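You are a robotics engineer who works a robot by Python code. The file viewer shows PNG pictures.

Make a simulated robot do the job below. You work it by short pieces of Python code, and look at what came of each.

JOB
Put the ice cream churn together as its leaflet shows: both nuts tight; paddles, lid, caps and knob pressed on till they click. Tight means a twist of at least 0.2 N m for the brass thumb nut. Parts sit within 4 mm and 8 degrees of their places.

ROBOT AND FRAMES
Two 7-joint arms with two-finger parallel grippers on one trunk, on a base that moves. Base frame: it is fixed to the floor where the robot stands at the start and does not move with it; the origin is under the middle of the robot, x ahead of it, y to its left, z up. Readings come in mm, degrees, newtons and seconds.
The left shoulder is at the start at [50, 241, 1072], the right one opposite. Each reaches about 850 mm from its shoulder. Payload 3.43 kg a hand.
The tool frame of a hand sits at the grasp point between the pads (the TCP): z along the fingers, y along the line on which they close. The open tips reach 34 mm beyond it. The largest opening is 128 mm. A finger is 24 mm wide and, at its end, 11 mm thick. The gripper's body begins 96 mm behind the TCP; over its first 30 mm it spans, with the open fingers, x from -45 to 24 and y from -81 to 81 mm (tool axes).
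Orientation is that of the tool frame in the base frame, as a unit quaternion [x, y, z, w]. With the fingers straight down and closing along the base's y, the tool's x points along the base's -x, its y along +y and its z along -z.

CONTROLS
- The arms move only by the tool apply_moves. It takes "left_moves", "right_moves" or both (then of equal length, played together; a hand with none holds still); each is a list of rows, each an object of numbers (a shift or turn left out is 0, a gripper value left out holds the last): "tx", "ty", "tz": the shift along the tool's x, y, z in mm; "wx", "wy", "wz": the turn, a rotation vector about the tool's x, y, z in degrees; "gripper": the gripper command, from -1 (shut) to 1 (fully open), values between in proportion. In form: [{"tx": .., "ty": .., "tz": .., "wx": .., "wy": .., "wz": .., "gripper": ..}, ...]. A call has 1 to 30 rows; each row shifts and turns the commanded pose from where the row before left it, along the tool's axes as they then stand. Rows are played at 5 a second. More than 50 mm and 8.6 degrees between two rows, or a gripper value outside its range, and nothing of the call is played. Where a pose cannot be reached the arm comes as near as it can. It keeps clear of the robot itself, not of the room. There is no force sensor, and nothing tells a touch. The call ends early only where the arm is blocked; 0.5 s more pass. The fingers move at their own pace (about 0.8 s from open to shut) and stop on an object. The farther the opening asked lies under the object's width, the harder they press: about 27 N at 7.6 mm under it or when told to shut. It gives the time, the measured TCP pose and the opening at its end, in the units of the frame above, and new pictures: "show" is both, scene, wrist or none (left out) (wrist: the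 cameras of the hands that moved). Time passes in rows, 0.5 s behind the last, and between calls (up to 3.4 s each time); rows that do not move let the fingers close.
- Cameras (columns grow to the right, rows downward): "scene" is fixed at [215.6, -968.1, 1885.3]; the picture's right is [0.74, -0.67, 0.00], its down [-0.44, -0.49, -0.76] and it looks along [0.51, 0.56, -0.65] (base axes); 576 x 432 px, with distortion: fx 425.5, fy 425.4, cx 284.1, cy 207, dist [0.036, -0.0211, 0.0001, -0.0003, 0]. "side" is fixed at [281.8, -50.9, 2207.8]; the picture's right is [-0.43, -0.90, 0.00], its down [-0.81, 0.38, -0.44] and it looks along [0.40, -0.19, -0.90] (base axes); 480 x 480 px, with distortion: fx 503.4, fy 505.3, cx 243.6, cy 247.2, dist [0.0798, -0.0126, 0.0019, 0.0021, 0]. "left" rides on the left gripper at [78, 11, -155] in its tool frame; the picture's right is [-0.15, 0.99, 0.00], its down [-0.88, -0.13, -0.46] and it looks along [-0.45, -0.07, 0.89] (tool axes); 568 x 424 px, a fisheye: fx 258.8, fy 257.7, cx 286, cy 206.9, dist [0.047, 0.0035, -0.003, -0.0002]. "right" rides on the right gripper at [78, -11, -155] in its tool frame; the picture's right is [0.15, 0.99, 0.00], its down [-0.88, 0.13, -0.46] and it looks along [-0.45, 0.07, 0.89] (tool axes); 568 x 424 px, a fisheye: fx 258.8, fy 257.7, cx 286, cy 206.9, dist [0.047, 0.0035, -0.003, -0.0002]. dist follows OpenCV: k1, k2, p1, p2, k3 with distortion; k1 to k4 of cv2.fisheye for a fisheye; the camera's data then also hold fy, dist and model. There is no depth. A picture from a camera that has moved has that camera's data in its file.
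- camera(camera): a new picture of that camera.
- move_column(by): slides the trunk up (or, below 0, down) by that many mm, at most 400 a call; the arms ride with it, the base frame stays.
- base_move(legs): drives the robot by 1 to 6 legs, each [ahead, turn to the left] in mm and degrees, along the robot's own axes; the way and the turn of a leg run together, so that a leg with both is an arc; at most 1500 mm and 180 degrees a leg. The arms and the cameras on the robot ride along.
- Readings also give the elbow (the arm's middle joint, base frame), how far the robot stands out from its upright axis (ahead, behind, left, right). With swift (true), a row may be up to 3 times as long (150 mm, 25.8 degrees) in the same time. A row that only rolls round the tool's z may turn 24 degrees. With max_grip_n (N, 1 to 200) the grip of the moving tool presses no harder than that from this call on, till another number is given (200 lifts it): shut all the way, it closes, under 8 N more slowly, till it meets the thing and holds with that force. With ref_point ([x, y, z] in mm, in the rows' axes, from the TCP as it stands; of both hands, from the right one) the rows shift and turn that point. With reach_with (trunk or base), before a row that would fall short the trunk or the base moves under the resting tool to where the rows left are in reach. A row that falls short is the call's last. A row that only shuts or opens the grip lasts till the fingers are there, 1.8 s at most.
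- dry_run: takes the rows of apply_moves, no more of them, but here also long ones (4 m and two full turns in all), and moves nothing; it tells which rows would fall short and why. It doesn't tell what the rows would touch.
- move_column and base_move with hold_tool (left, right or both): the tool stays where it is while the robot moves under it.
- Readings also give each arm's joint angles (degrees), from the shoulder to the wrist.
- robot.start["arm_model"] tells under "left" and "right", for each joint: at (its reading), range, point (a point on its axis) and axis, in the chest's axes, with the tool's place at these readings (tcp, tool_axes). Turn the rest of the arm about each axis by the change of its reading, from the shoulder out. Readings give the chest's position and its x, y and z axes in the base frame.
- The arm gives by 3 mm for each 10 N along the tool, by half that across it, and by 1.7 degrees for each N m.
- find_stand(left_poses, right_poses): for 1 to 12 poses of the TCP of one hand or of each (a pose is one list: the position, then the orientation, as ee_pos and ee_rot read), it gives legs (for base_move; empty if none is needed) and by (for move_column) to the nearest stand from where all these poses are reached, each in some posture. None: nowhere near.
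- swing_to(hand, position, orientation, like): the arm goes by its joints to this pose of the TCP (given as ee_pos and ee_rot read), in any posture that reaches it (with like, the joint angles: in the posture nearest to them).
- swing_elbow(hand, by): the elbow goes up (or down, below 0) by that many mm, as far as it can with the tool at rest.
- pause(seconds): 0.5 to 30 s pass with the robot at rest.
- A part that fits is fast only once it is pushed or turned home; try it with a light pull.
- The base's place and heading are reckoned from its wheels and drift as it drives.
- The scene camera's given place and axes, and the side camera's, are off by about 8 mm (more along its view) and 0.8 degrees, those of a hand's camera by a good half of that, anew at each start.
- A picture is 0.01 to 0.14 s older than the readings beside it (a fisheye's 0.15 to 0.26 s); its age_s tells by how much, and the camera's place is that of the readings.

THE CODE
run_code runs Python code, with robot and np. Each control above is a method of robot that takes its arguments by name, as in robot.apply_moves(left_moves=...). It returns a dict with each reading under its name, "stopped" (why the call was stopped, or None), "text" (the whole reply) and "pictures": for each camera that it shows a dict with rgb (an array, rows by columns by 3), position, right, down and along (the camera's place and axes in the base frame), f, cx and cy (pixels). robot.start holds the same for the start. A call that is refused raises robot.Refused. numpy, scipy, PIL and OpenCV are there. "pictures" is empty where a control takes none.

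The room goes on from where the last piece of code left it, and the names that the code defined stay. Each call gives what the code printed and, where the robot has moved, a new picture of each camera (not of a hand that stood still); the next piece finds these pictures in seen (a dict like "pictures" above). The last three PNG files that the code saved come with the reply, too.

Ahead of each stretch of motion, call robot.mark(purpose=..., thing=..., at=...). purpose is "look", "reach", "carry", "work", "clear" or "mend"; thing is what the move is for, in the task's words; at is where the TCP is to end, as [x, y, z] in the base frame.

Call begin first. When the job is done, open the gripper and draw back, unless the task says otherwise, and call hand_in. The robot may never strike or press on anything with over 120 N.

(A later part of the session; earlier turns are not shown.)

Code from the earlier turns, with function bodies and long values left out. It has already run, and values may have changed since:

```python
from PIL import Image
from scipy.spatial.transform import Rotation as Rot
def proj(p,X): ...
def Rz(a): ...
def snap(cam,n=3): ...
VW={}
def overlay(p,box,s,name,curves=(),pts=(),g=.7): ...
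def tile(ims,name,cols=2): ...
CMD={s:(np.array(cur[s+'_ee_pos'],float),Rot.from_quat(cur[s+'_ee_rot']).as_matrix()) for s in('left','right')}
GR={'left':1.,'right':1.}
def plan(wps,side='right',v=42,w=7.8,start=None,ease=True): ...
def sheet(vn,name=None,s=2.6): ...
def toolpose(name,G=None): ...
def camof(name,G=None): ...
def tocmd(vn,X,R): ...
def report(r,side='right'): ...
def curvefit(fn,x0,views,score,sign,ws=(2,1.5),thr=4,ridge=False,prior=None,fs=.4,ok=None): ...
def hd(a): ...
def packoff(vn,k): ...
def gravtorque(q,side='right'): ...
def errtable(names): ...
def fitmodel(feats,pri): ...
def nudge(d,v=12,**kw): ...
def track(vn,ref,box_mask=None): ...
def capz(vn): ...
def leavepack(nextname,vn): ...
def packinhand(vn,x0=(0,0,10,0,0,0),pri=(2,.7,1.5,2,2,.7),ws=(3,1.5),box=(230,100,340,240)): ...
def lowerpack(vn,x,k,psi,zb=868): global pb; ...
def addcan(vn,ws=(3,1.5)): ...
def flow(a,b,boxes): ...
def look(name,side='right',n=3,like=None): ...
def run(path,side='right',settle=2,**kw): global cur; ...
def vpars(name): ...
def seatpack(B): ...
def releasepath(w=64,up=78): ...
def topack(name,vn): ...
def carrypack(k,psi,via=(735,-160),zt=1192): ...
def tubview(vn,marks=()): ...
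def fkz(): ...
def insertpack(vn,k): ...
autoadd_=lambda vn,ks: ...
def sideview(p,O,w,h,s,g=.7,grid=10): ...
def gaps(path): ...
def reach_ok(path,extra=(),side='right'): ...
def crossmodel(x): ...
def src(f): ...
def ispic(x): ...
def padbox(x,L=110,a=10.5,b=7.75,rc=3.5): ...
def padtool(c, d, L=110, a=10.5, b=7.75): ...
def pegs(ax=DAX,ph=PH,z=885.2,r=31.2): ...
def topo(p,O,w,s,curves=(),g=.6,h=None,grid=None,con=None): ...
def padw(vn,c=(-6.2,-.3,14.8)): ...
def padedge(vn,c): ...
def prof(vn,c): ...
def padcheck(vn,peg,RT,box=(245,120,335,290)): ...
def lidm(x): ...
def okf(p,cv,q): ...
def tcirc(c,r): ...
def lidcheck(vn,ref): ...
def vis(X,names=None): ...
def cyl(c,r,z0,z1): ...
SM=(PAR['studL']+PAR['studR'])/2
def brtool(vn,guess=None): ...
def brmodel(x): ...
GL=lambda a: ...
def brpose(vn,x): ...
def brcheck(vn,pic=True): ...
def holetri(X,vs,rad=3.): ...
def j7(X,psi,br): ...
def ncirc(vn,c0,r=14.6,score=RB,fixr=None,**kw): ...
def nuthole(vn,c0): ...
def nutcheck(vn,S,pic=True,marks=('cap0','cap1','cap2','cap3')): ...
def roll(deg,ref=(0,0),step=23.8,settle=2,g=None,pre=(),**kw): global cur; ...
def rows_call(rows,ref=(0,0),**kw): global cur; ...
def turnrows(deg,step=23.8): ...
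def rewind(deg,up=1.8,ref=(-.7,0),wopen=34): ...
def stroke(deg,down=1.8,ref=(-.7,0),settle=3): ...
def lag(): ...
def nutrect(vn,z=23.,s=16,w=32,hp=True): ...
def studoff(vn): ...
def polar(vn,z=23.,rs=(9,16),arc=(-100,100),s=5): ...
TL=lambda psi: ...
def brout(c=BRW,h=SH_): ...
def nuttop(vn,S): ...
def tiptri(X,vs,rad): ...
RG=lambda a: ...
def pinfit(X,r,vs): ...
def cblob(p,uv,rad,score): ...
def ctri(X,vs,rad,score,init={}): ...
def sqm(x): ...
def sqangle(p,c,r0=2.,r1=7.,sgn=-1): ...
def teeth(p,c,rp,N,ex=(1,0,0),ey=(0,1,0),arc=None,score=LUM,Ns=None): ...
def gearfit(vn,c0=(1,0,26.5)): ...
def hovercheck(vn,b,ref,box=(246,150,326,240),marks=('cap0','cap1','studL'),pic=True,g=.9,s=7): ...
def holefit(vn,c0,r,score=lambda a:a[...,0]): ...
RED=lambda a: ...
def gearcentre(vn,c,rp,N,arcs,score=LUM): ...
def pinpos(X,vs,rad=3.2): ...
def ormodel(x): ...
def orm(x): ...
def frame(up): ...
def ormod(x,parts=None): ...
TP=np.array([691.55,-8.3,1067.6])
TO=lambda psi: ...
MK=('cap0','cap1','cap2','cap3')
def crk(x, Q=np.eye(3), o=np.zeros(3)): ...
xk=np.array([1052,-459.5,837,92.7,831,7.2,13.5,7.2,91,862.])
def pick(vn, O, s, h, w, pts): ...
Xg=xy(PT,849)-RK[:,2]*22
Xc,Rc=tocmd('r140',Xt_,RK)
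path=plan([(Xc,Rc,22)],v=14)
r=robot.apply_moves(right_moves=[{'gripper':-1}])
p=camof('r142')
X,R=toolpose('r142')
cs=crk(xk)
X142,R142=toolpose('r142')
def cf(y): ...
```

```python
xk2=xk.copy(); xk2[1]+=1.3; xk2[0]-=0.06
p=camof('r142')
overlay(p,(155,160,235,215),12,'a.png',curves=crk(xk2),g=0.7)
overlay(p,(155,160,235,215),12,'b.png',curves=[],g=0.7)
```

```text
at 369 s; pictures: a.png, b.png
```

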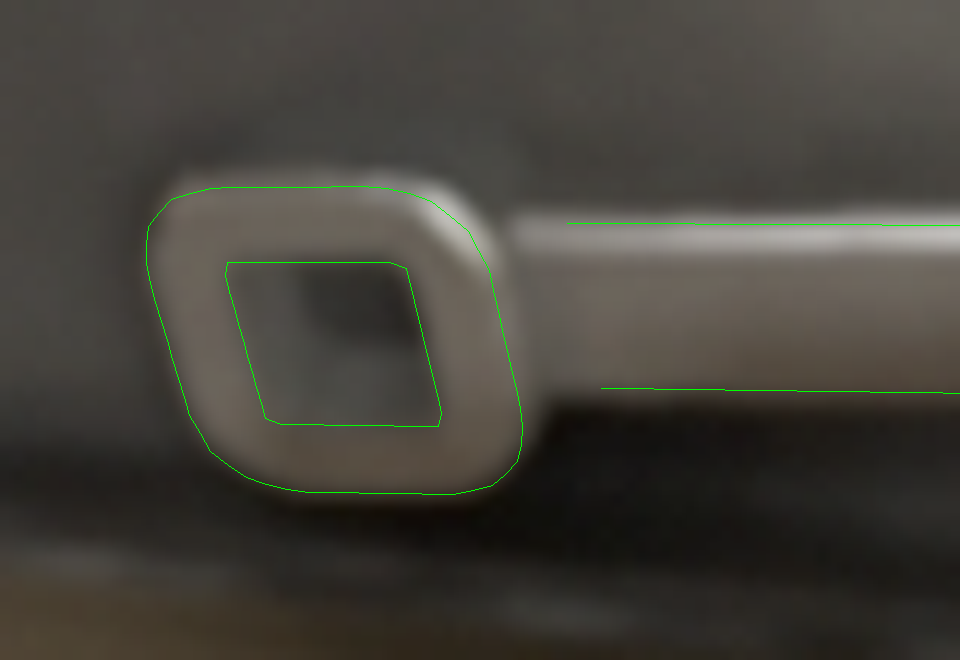

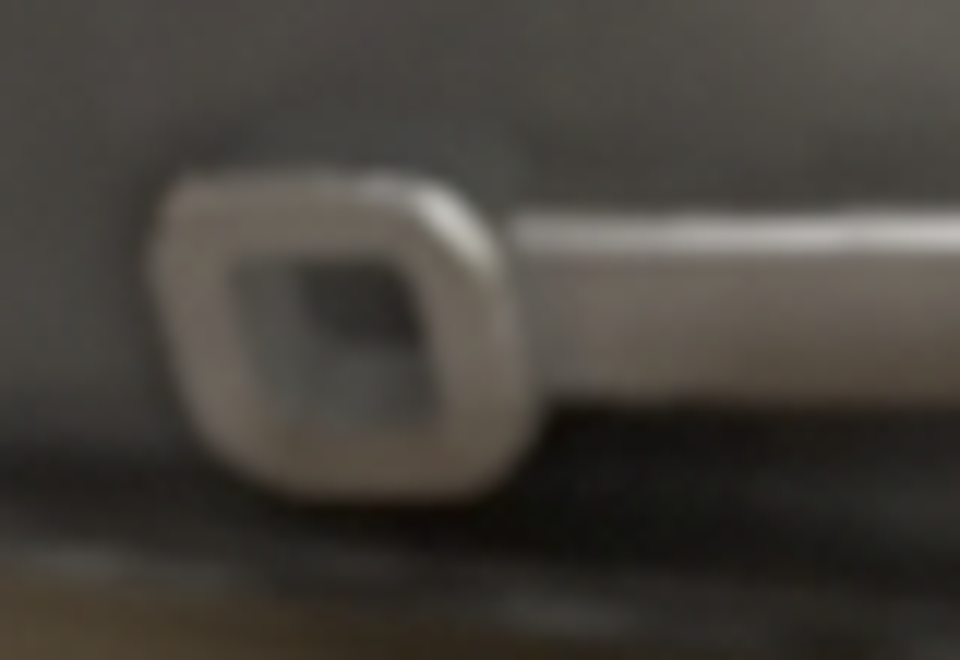

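```python
KQ=R142.T.copy(); Ko=-R142.T@X142   # world(at pick)->tool
kb=KQ@xk2[:3]+Ko; print('hub top in tool',kb)
ps=snap('side',5)
im=Image.fromarray(np.clip(ps['rgb'],0,255).astype(np.uint8)).crop((110,60,330,190)).resize((1320,780),Image.BICUBIC); im.save('a.png')
ps=snap('scene',5)
im=Image.fromarray(np.clip(ps['rgb'],0,255).astype(np.uint8)).crop((250,60,410,180)).resize((1120,840),Image.BICUBIC); im.save('b.png')
```

```text
hub top in tool [ -9.64 -89.31  38.41]
at 369 s; pictures: a.png, b.png
```

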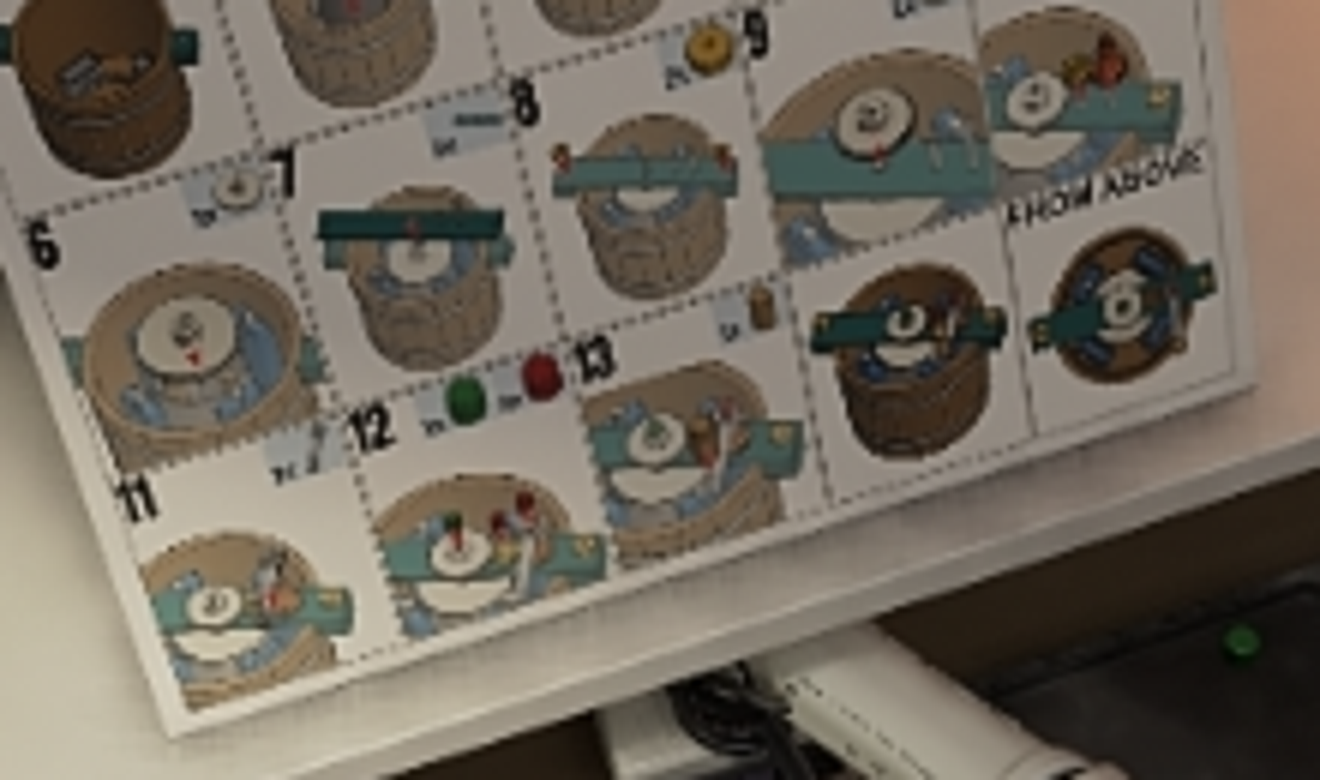

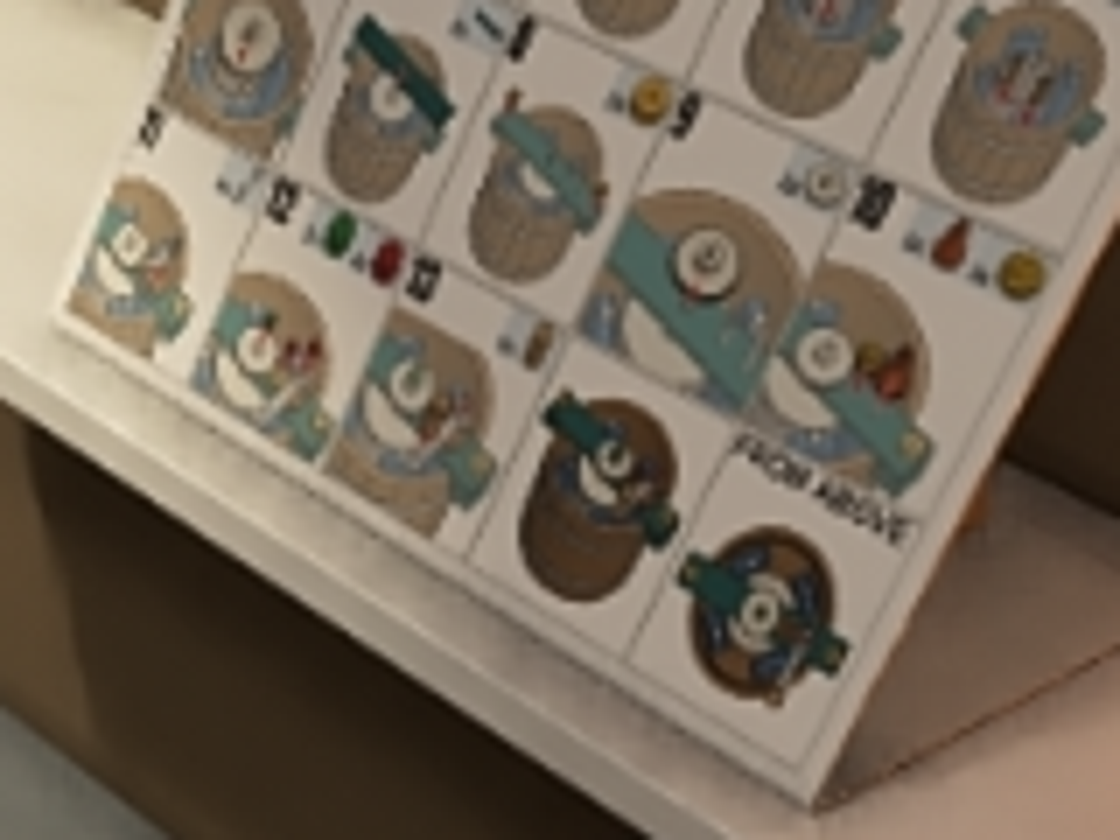

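```python
dpsi=166.2-92.8
RKt=Rz(dpsi)@R142
Xhov=np.array([TP[0],TP[1],1092.])-RKt@kb
print(TP,Xhov, Rot.from_matrix(RKt@TO(175+dpsi).T).as_rotvec(degrees=True))
X0,R0=CMD['right']
Rcm=Rz(dpsi)@R0
wps=[(X0+np.array([-4,0,22.]),R0),(np.array([990,-355,935.]),Rz(6)@R0),(np.array([880,-300,965.]),Rz(20)@R0),(np.array([785,-220,1030.]),Rz(36)@R0),(np.array([690,-110,1120.]),Rz(55)@R0),(np.array([625,-15,1138.]),Rz(69)@R0),(Xhov+np.array([0,0,2]),Rcm)]
path=plan(wps,v=38)
print(len(path)); gaps(path); print(reach_ok(path,extra=[(Xhov-np.array([0,0,40]),Rcm)]) if False else reach_ok(path))
for X,R,g in path:
    h=X+R@kb
    print(np.round(X),'hub',np.round(h),'d tub',round(np.linalg.norm(h[:2]-SM[:2])), round(np.linalg.norm(X[:2]-SM[:2])))
```

```text
[ 691.55   -8.3  1067.6 ] [ 602.4     8.68 1128.16] [0.27 0.12 0.1 ]
19
rows 19 shelf/wall gaps: hand 25 wrist 36
every row is in reach
True
[1041. -366.  896.] hub [1050. -456.  859.] d tub 633 554
[1015. -361.  922.] hub [1030. -451.  886.] d tub 618 535
[ 982. -353.  938.] hub [1002. -441.  902.] d tub 595 509
[ 949. -339.  948.] hub [ 975. -426.  912.] d tub 568 480
[ 916. -322.  955.] hub [ 948. -406.  918.] d tub 539 449
[ 884. -303.  963.] hub [ 923. -385.  927.] d tub 508 418
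[ 856. -283.  977.] hub [ 900. -362.  941.] d tub 478 388
[ 830. -262.  994.] hub [ 880. -337.  958.] d tub 447 358
[ 806. -240. 1013.] hub [ 862. -311.  977.] d tub 416 330
[ 782. -217. 1032.] hub [ 843. -284.  996.] d tub 384 301
[ 761. -195. 1053.] hub [ 826. -257. 1017.] d tub 353 275
[ 740. -172. 1076.] hub [ 810. -230. 1040.] d tub 322 249
[ 721. -149. 1097.] hub [ 795. -201. 1061.] d tub 290 223
[ 700. -123. 1115.] hub [ 777. -170. 1079.] d tub 254 196
[ 678.  -94. 1125.] hub [ 759. -134. 1089.] d tub 215 169
[ 658.  -63. 1132.] hub [ 742.  -97. 1096.] d tub 175 144
[ 638.  -31. 1137.] hub [ 724.  -59. 1101.] d tub 134 124
[ 614.   -3. 1135.] hub [ 702.  -23. 1099.] d tub 97 118
[ 602.    9. 1130.] hub [ 692.   -8. 1094.] d tub 83 120
at 369 s; pictures: scene, side
```

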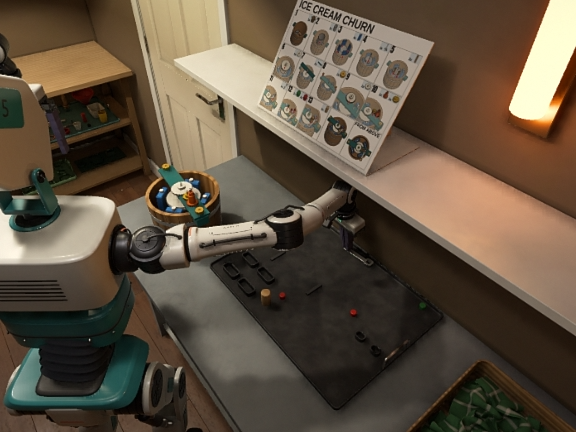

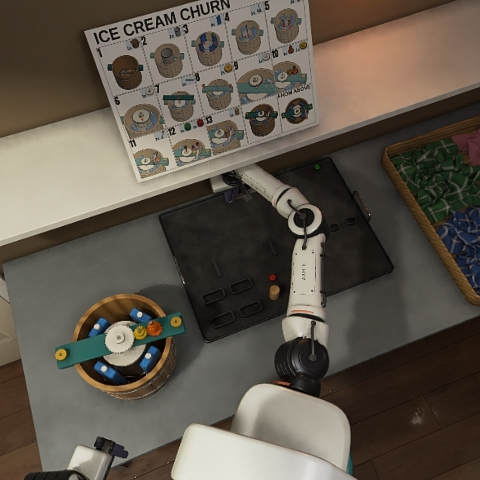

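```python
robot.mark(purpose='carry',thing='crank',at=[float(v) for v in Xhov])
run(path)
d=hovercheck('r143',kb,np.array([TP[0],TP[1],1092.]),box=(140,140,320,260),marks=MK,pic=False)
p=camof('r143'); X,R=toolpose('r143')
def crkworld(X,R,x=None):
    return [ (c@KQ.T+Ko)@R.T+X for c in crk(xk2 if x is None else x)]
overlay(p,(140,130,320,250),6,'a.png',curves=crkworld(X,R)+[tcirc(TP,3.5)],g=0.9)
sheet('r143','b.png')
```

```text
t 373.3 stop None pos [ 601.5    7.3 1129.1] err [-0.9  -1.38 -1.06] fkerr [ 0.26 -1.42 -0.72] rerr [-0.06  0.31 -0.45] open 6.4 q [125.2, 51.1, -89.5, 122.2, -64.7, 94.2, -126.4] elbow [729.8, -290.5, 1291.2] chestz 1170.4
r143 fkz -0.7 offset [-0.99 -2.26  0.98] rot err [-0.17  0.37 -0.36] n [-0.65 -0.29  0.18 -0.05 -0.04  0.04]
at 373 s; pictures: scene, right, side, a.png, b.png
```

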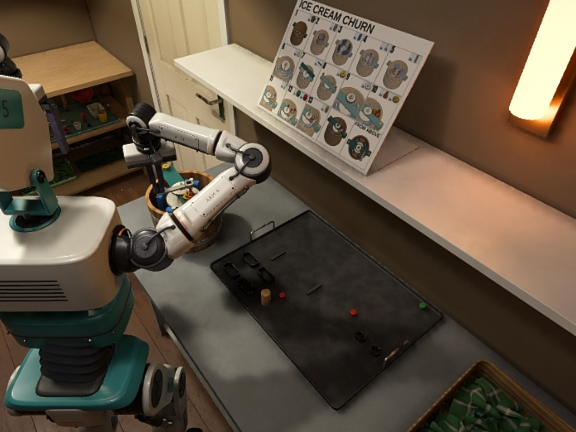

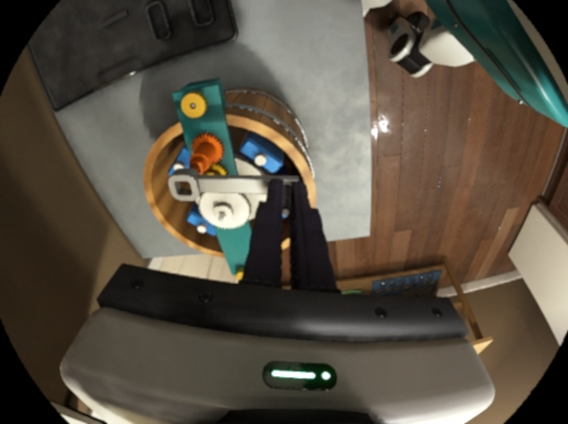

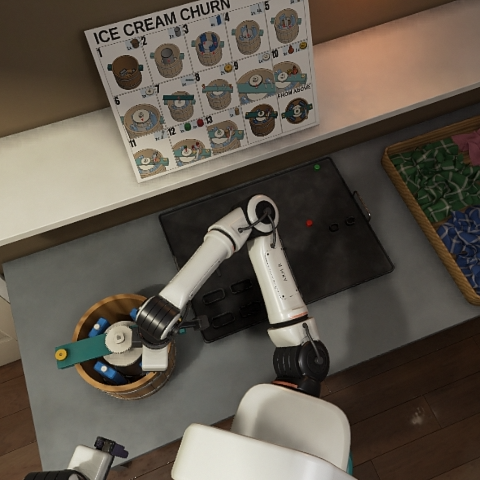

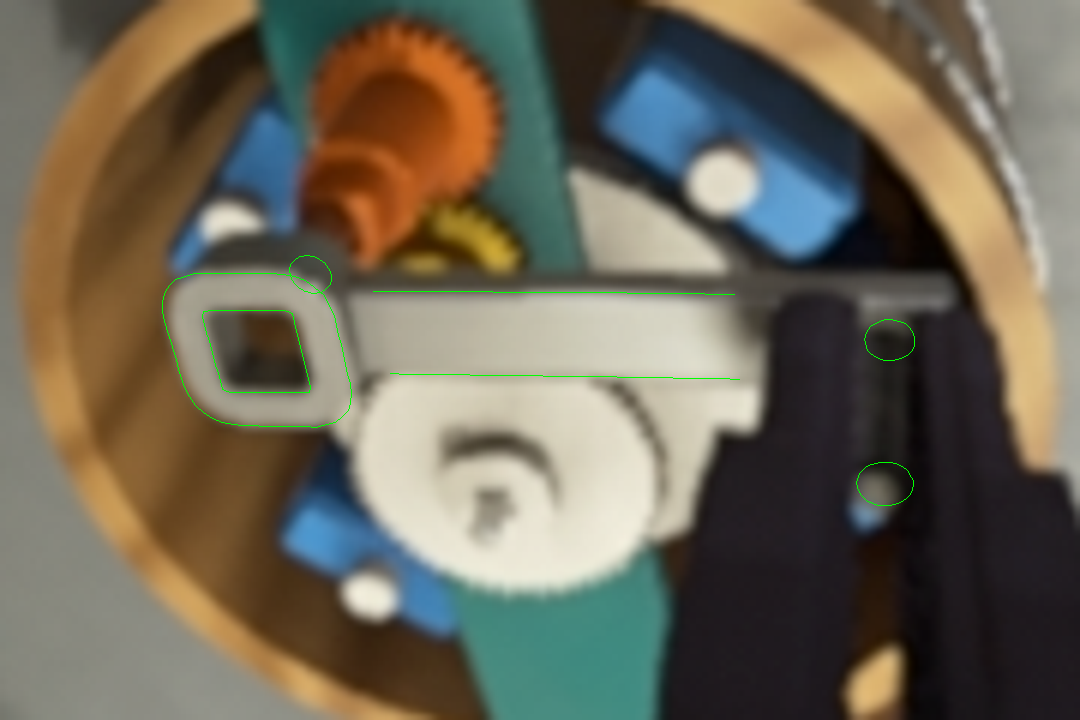

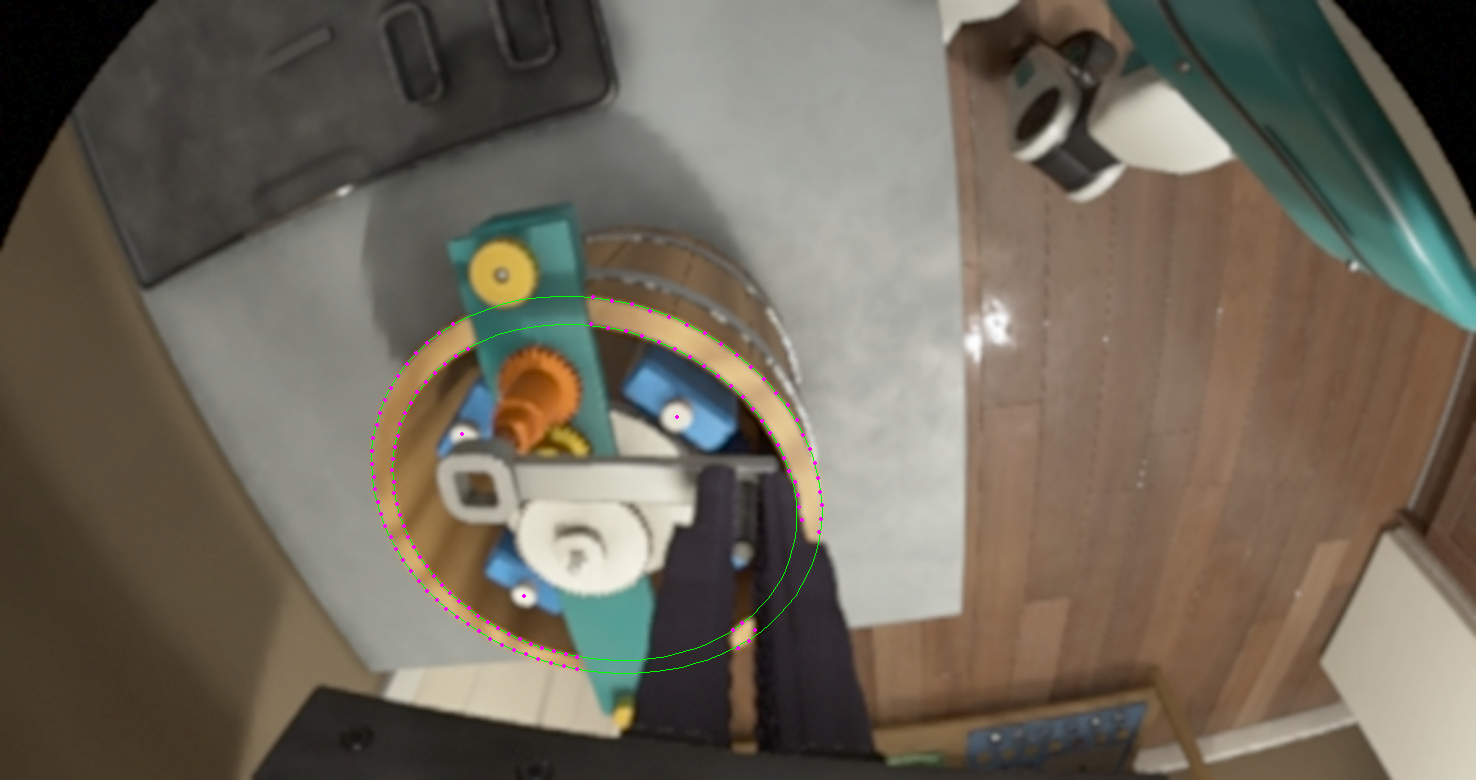

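```python
def sqc(c,half,h,z):
    u=hd(h);v=hd(h+90)
    P_=[np.array([c[0],c[1],z])+half*(a*u+b*v) for a,b in [(1,1),(-1,1),(-1,-1),(1,-1),(1,1)]]
    return np.array(P_)
print(hd(10))
cv=[sqc(TP,7,166.2,1055),sqc(TP,7,166.2,1042),tcirc(np.array([TP[0],TP[1],1042]),10.5),tcirc(np.array([TP[0],TP[1],1014]),18)]
overlay(p,(175,125,235,190),14,'a.png',curves=cv,g=0.8)
overlay(p,(175,125,235,190),14,'b.png',curves=[],g=0.8)
print([v for v in VW.keys()][-16:])
```

```text
[0.98 0.17 0.  ]
['r128', 'r129', 'r130', 'r131', 'r132', 'r133', 'r134', 'r135', 'r136', 'r137', 'r138', 'r139', 'r140', 'r141', 'r142', 'r143']
at 373 s; pictures: a.png, b.png
```

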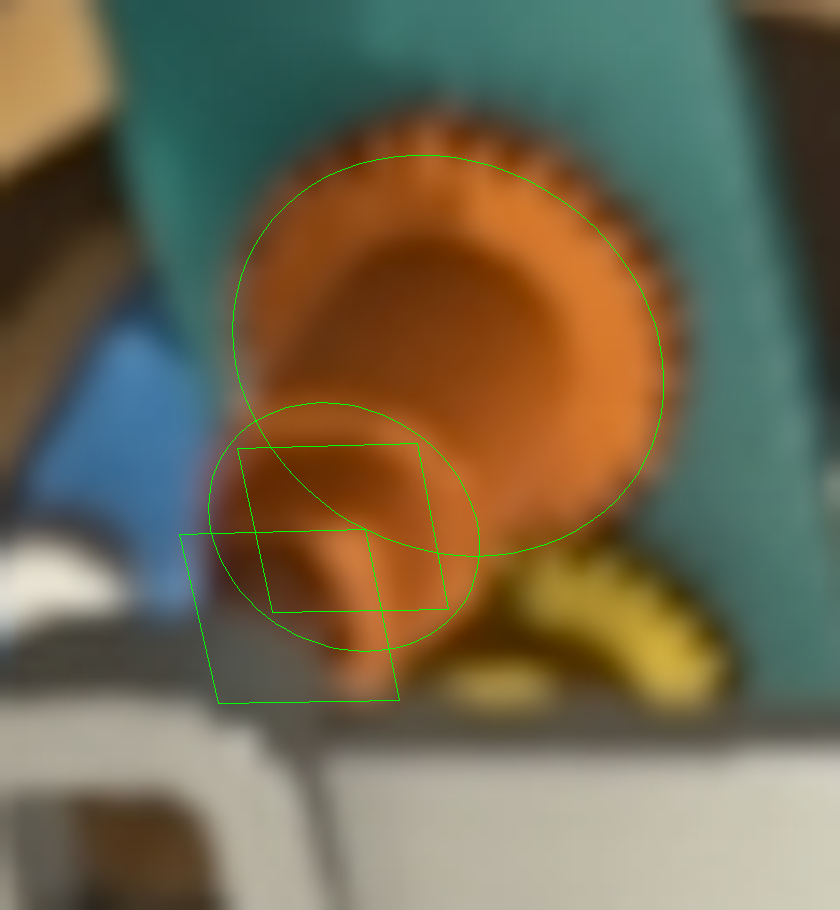

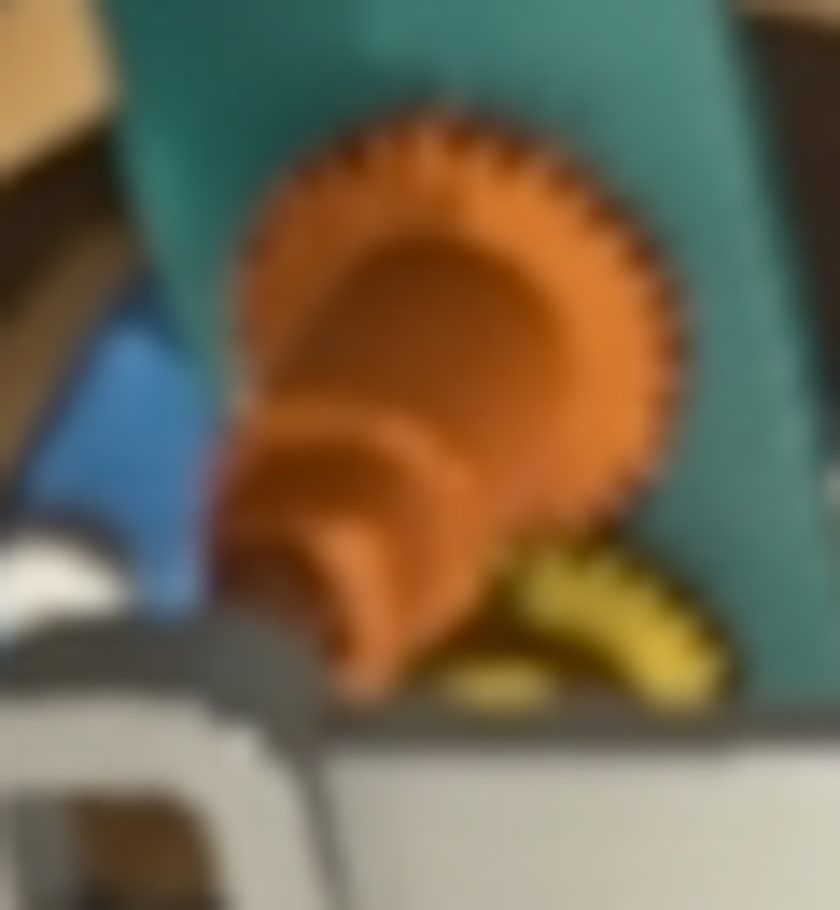

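```python
ims=[]
for vn in ['r135','r136','r137','r138','r139','r143']:
    q=camof(vn); X,R=toolpose(vn); print(vn,np.round(X), np.round(proj(q,np.array([TP[0],TP[1],1055.]))))
for vn in ['r136','r137','r138','r143']:
    q=camof(vn)
    try:
        ims.append(topo(q,np.array([TP[0],TP[1],1055.]),44,12,curves=[sqc(TP,7,166.2,1055)],g=0.8))
    except Exception as e: print(vn,e)
tile(ims,'a.png')
```

```text
r135 [ 688.   -3. 1124.] [287. 171.]
r136 [ 688.   -4. 1115.] [287. 175.]
r137 [ 688.   -4. 1064.] [286. 211.]
r138 [ 688.   -4. 1059.] [286. 215.]
r139 [ 687.   -4. 1059.] [287. 217.]
r143 [ 602.    7. 1130.] [195. 169.]
at 373 s; pictures: a.png
```

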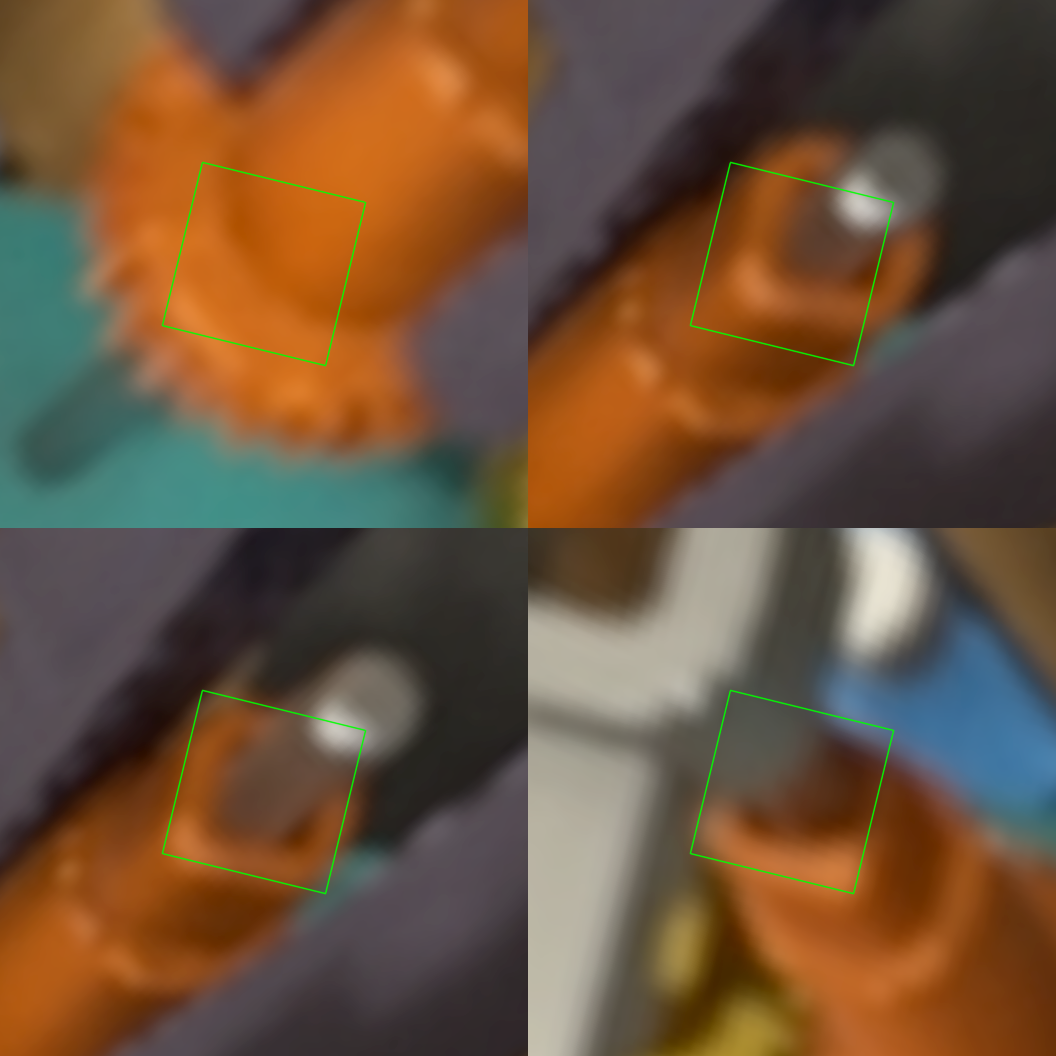

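```python
Xt_=np.array([TP[0],TP[1],1070.5])-RKt@kb
Xc,Rc=tocmd('r143',Xt_,RKt)
X0,R0=CMD['right']
Xc[:2]=X0[:2]+0.75*(Xc[:2]-X0[:2])
print(Xc-X0)
path=plan([(np.r_[Xc[:2],X0[2]-8],Rc),(Xc,Rc)],v=10)
print(len(path))
robot.mark(purpose='carry',thing='crank',at=[float(v) for v in Xc])
run(path)
def crkcheck(vn,zt):
    d=hovercheck(vn,kb,np.array([TP[0],TP[1],zt]),marks=MK,pic=False)
    p=camof(vn); X,R=toolpose(vn)
    cw=crkworld(X,R)
    overlay(p,(155,150,225,215),13,'a.png',curves=cw[:2]+[tcirc(TP,3.5),sqc(TP,7,166.2,1055),tcirc(np.array([TP[0],TP[1],1042]),10.5)],g=0.85)
    overlay(p,(155,150,225,215),13,'b.png',curves=[],g=0.85)
    print('heading',np.degrees(np.arctan2(*(R@KQ@hd(92.8))[[1,0]])),'up',R@KQ@np.array([0,0,1.]))
    return d
d=crkcheck('r144',1070.5)
```

```text
[  0.49   1.24 -22.99]
4
t 374.6 stop None pos [ 603.1    9.1 1106.7] err [ 0.21 -0.82 -0.47] fkerr [ 0.23 -0.61 -0.8 ] rerr [ 0.11  0.14 -0.23] open 6.4 q [123.7, 51.8, -91.7, 125.1, -67.9, 91.2, -125.9] elbow [735.3, -292.9, 1287.4] chestz 1171.8
r144 fkz -0.8 offset [0.41 0.57 0.11] rot err [ 0.1   0.12 -0.19] n [-0.63 -0.55 -0.17  0.01 -0.02 -0.02]
heading 166.36945892332295 up [-0. -0.  1.]
at 375 s; pictures: scene, right, side, a.png, b.png
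```

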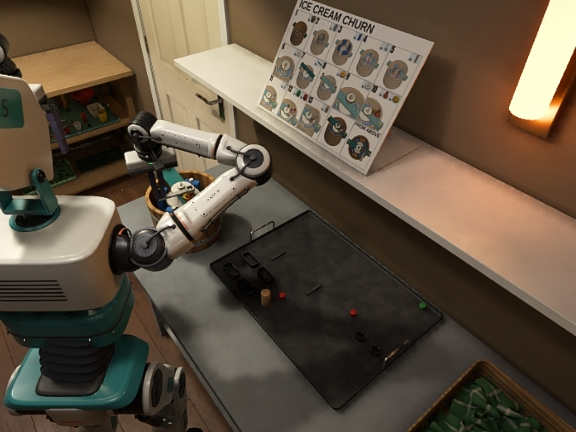

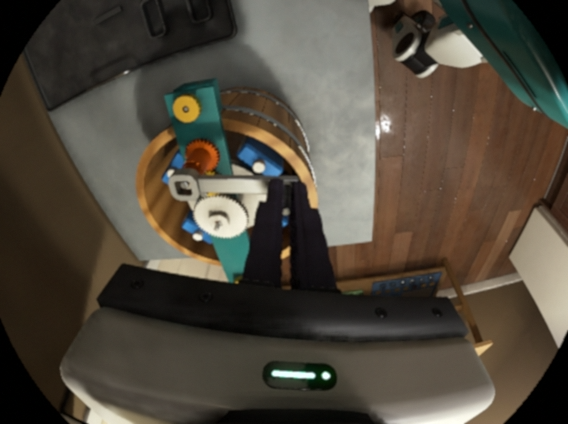

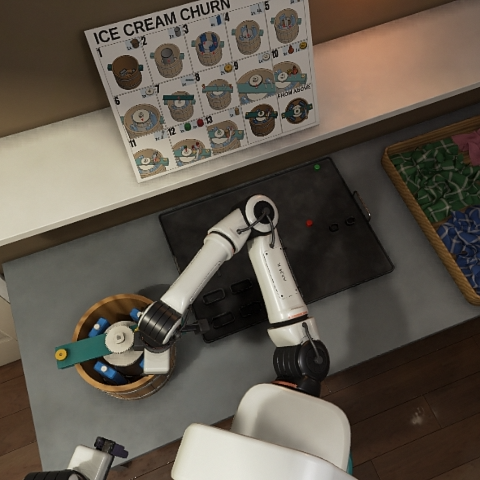

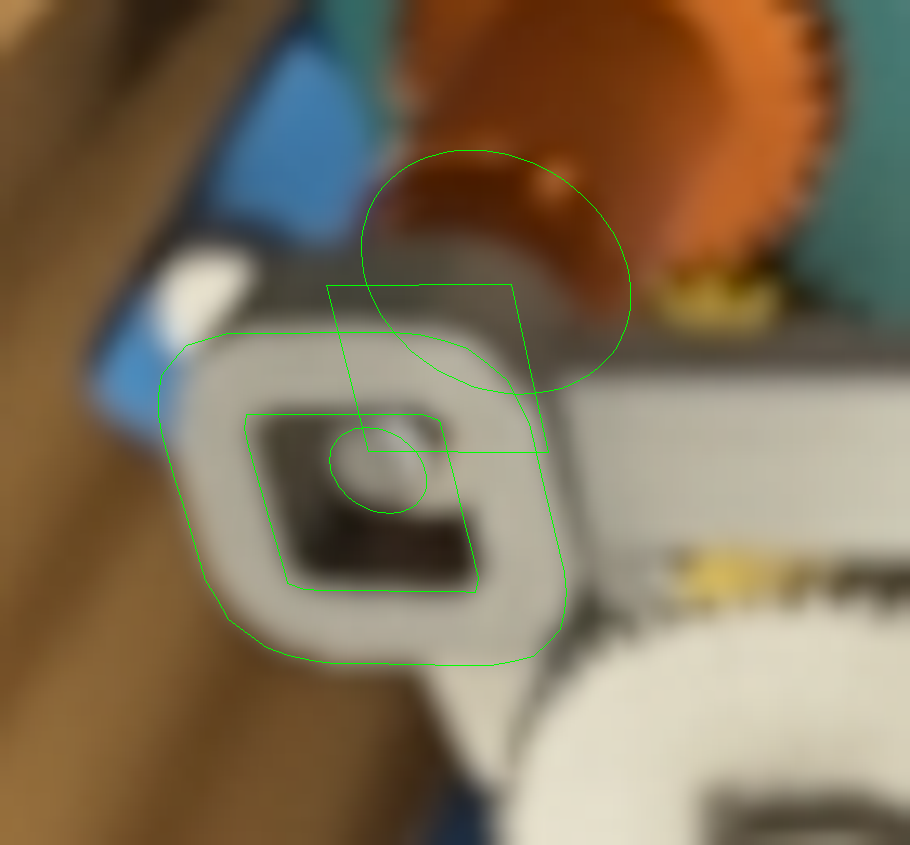

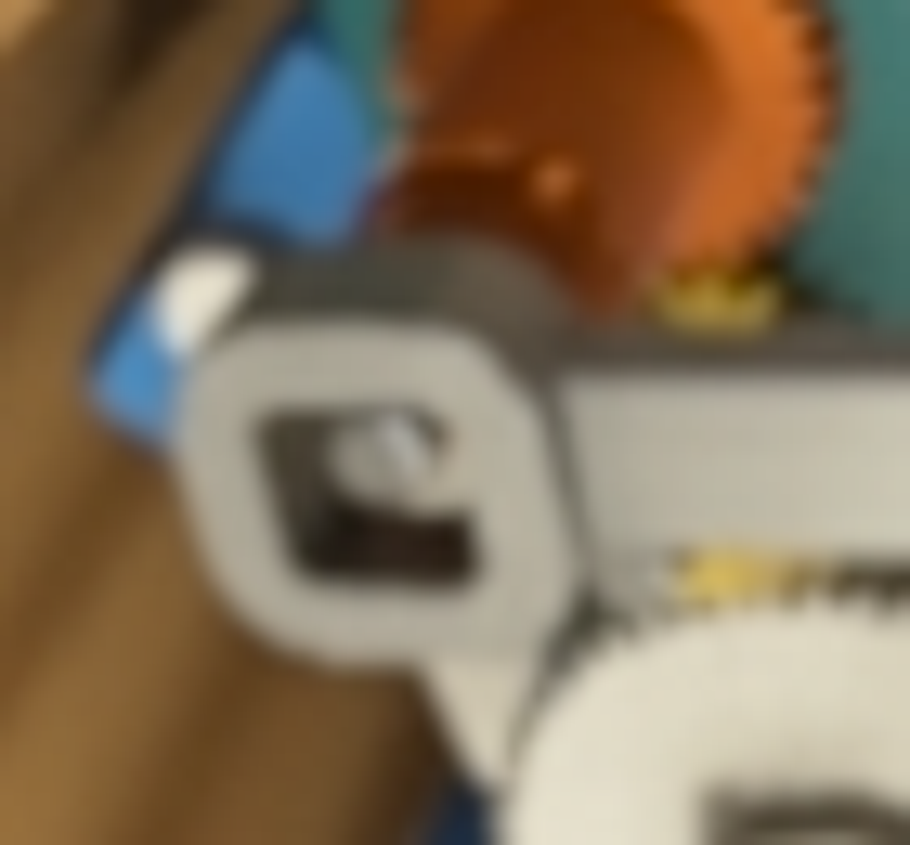

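```python
nudge([-0.2,-0.55,-8],v=4)
d=crkcheck('r145',1062.5)
```

```text
t 375.7 stop None pos [ 602.5    9.5 1097.9] err [-0.19  0.13 -1.27] fkerr [ 1.03 -0.75 -1.81] rerr [ 0.11  0.14 -0.23] open 6.4 q [122.7, 52.2, -92.2, 126.0, -69.0, 90.5, -125.6] elbow [737.4, -293.5, 1283.5] chestz 1171.8
r145 fkz -1.8 offset [ 0.72  0.24 -0.04] rot err [ 0.05  0.16 -0.22] n [-0.03 -0.6   0.59  0.02 -0.04 -0.05]
heading 166.34621164083316 up [-0. -0.  1.]
at 376 s; pictures: scene, right, side, a.png, b.png
```

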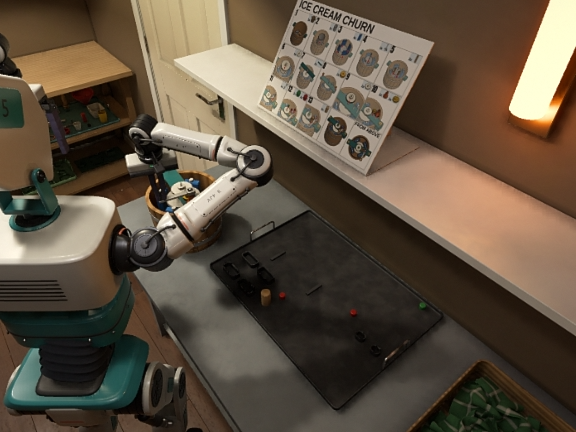

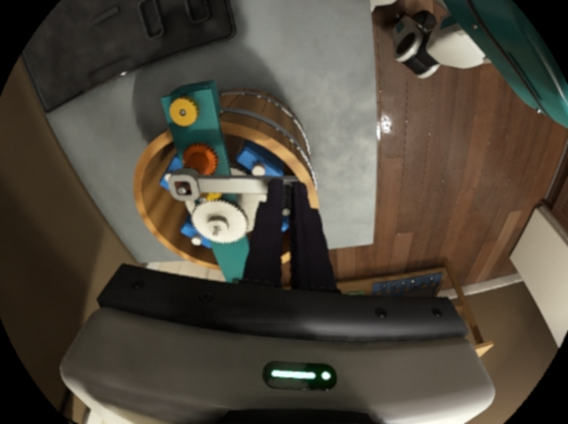

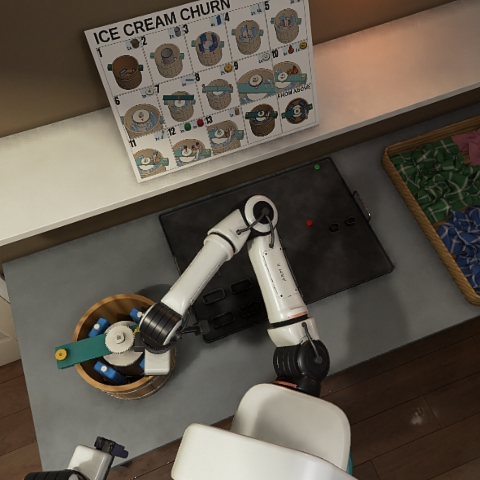

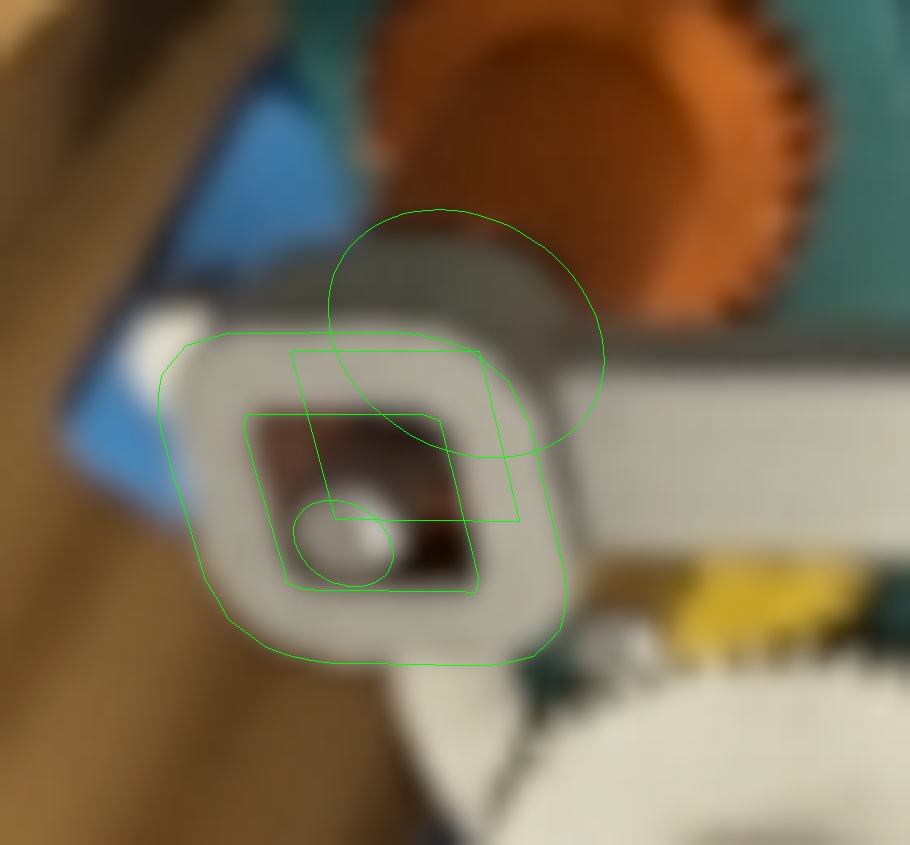

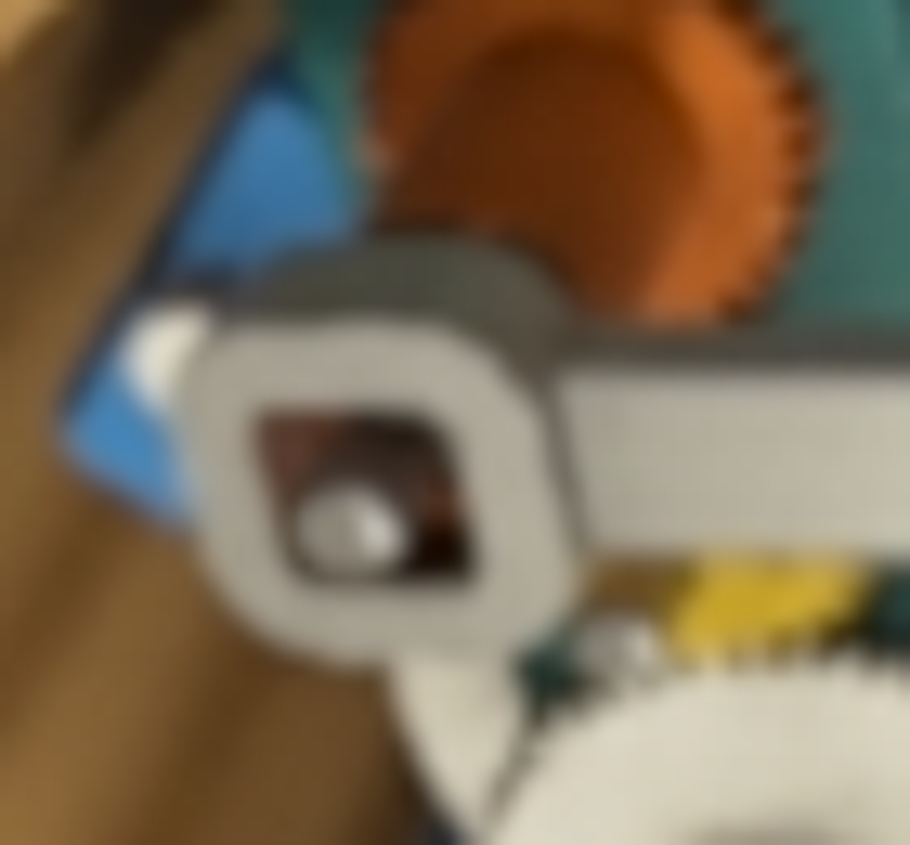

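```python
nudge([0,0,-9],v=4)
d=crkcheck('r146',1054)
```

```text
t 376.8 stop None pos [ 602.     7.8 1090.5] err [-0.69 -1.57  0.33] fkerr [ 0.83 -0.5  -0.75] rerr [ 0.09 -0.44 -0.22] open 6.4 q [122.0, 52.1, -92.7, 127.1, -70.5, 89.9, -124.8] elbow [739.2, -290.1, 1279.4] chestz 1171.9
r146 fkz -0.7 offset [0.52 0.52 1.46] rot err [ 0.02 -0.43 -0.23] n [-0.67  0.19  0.2   0.02  0.04 -0.05]
heading 166.32710861183918 up [-0.01 -0.    1.  ]
at 377 s; pictures: scene, right, side, a.png, b.png
```

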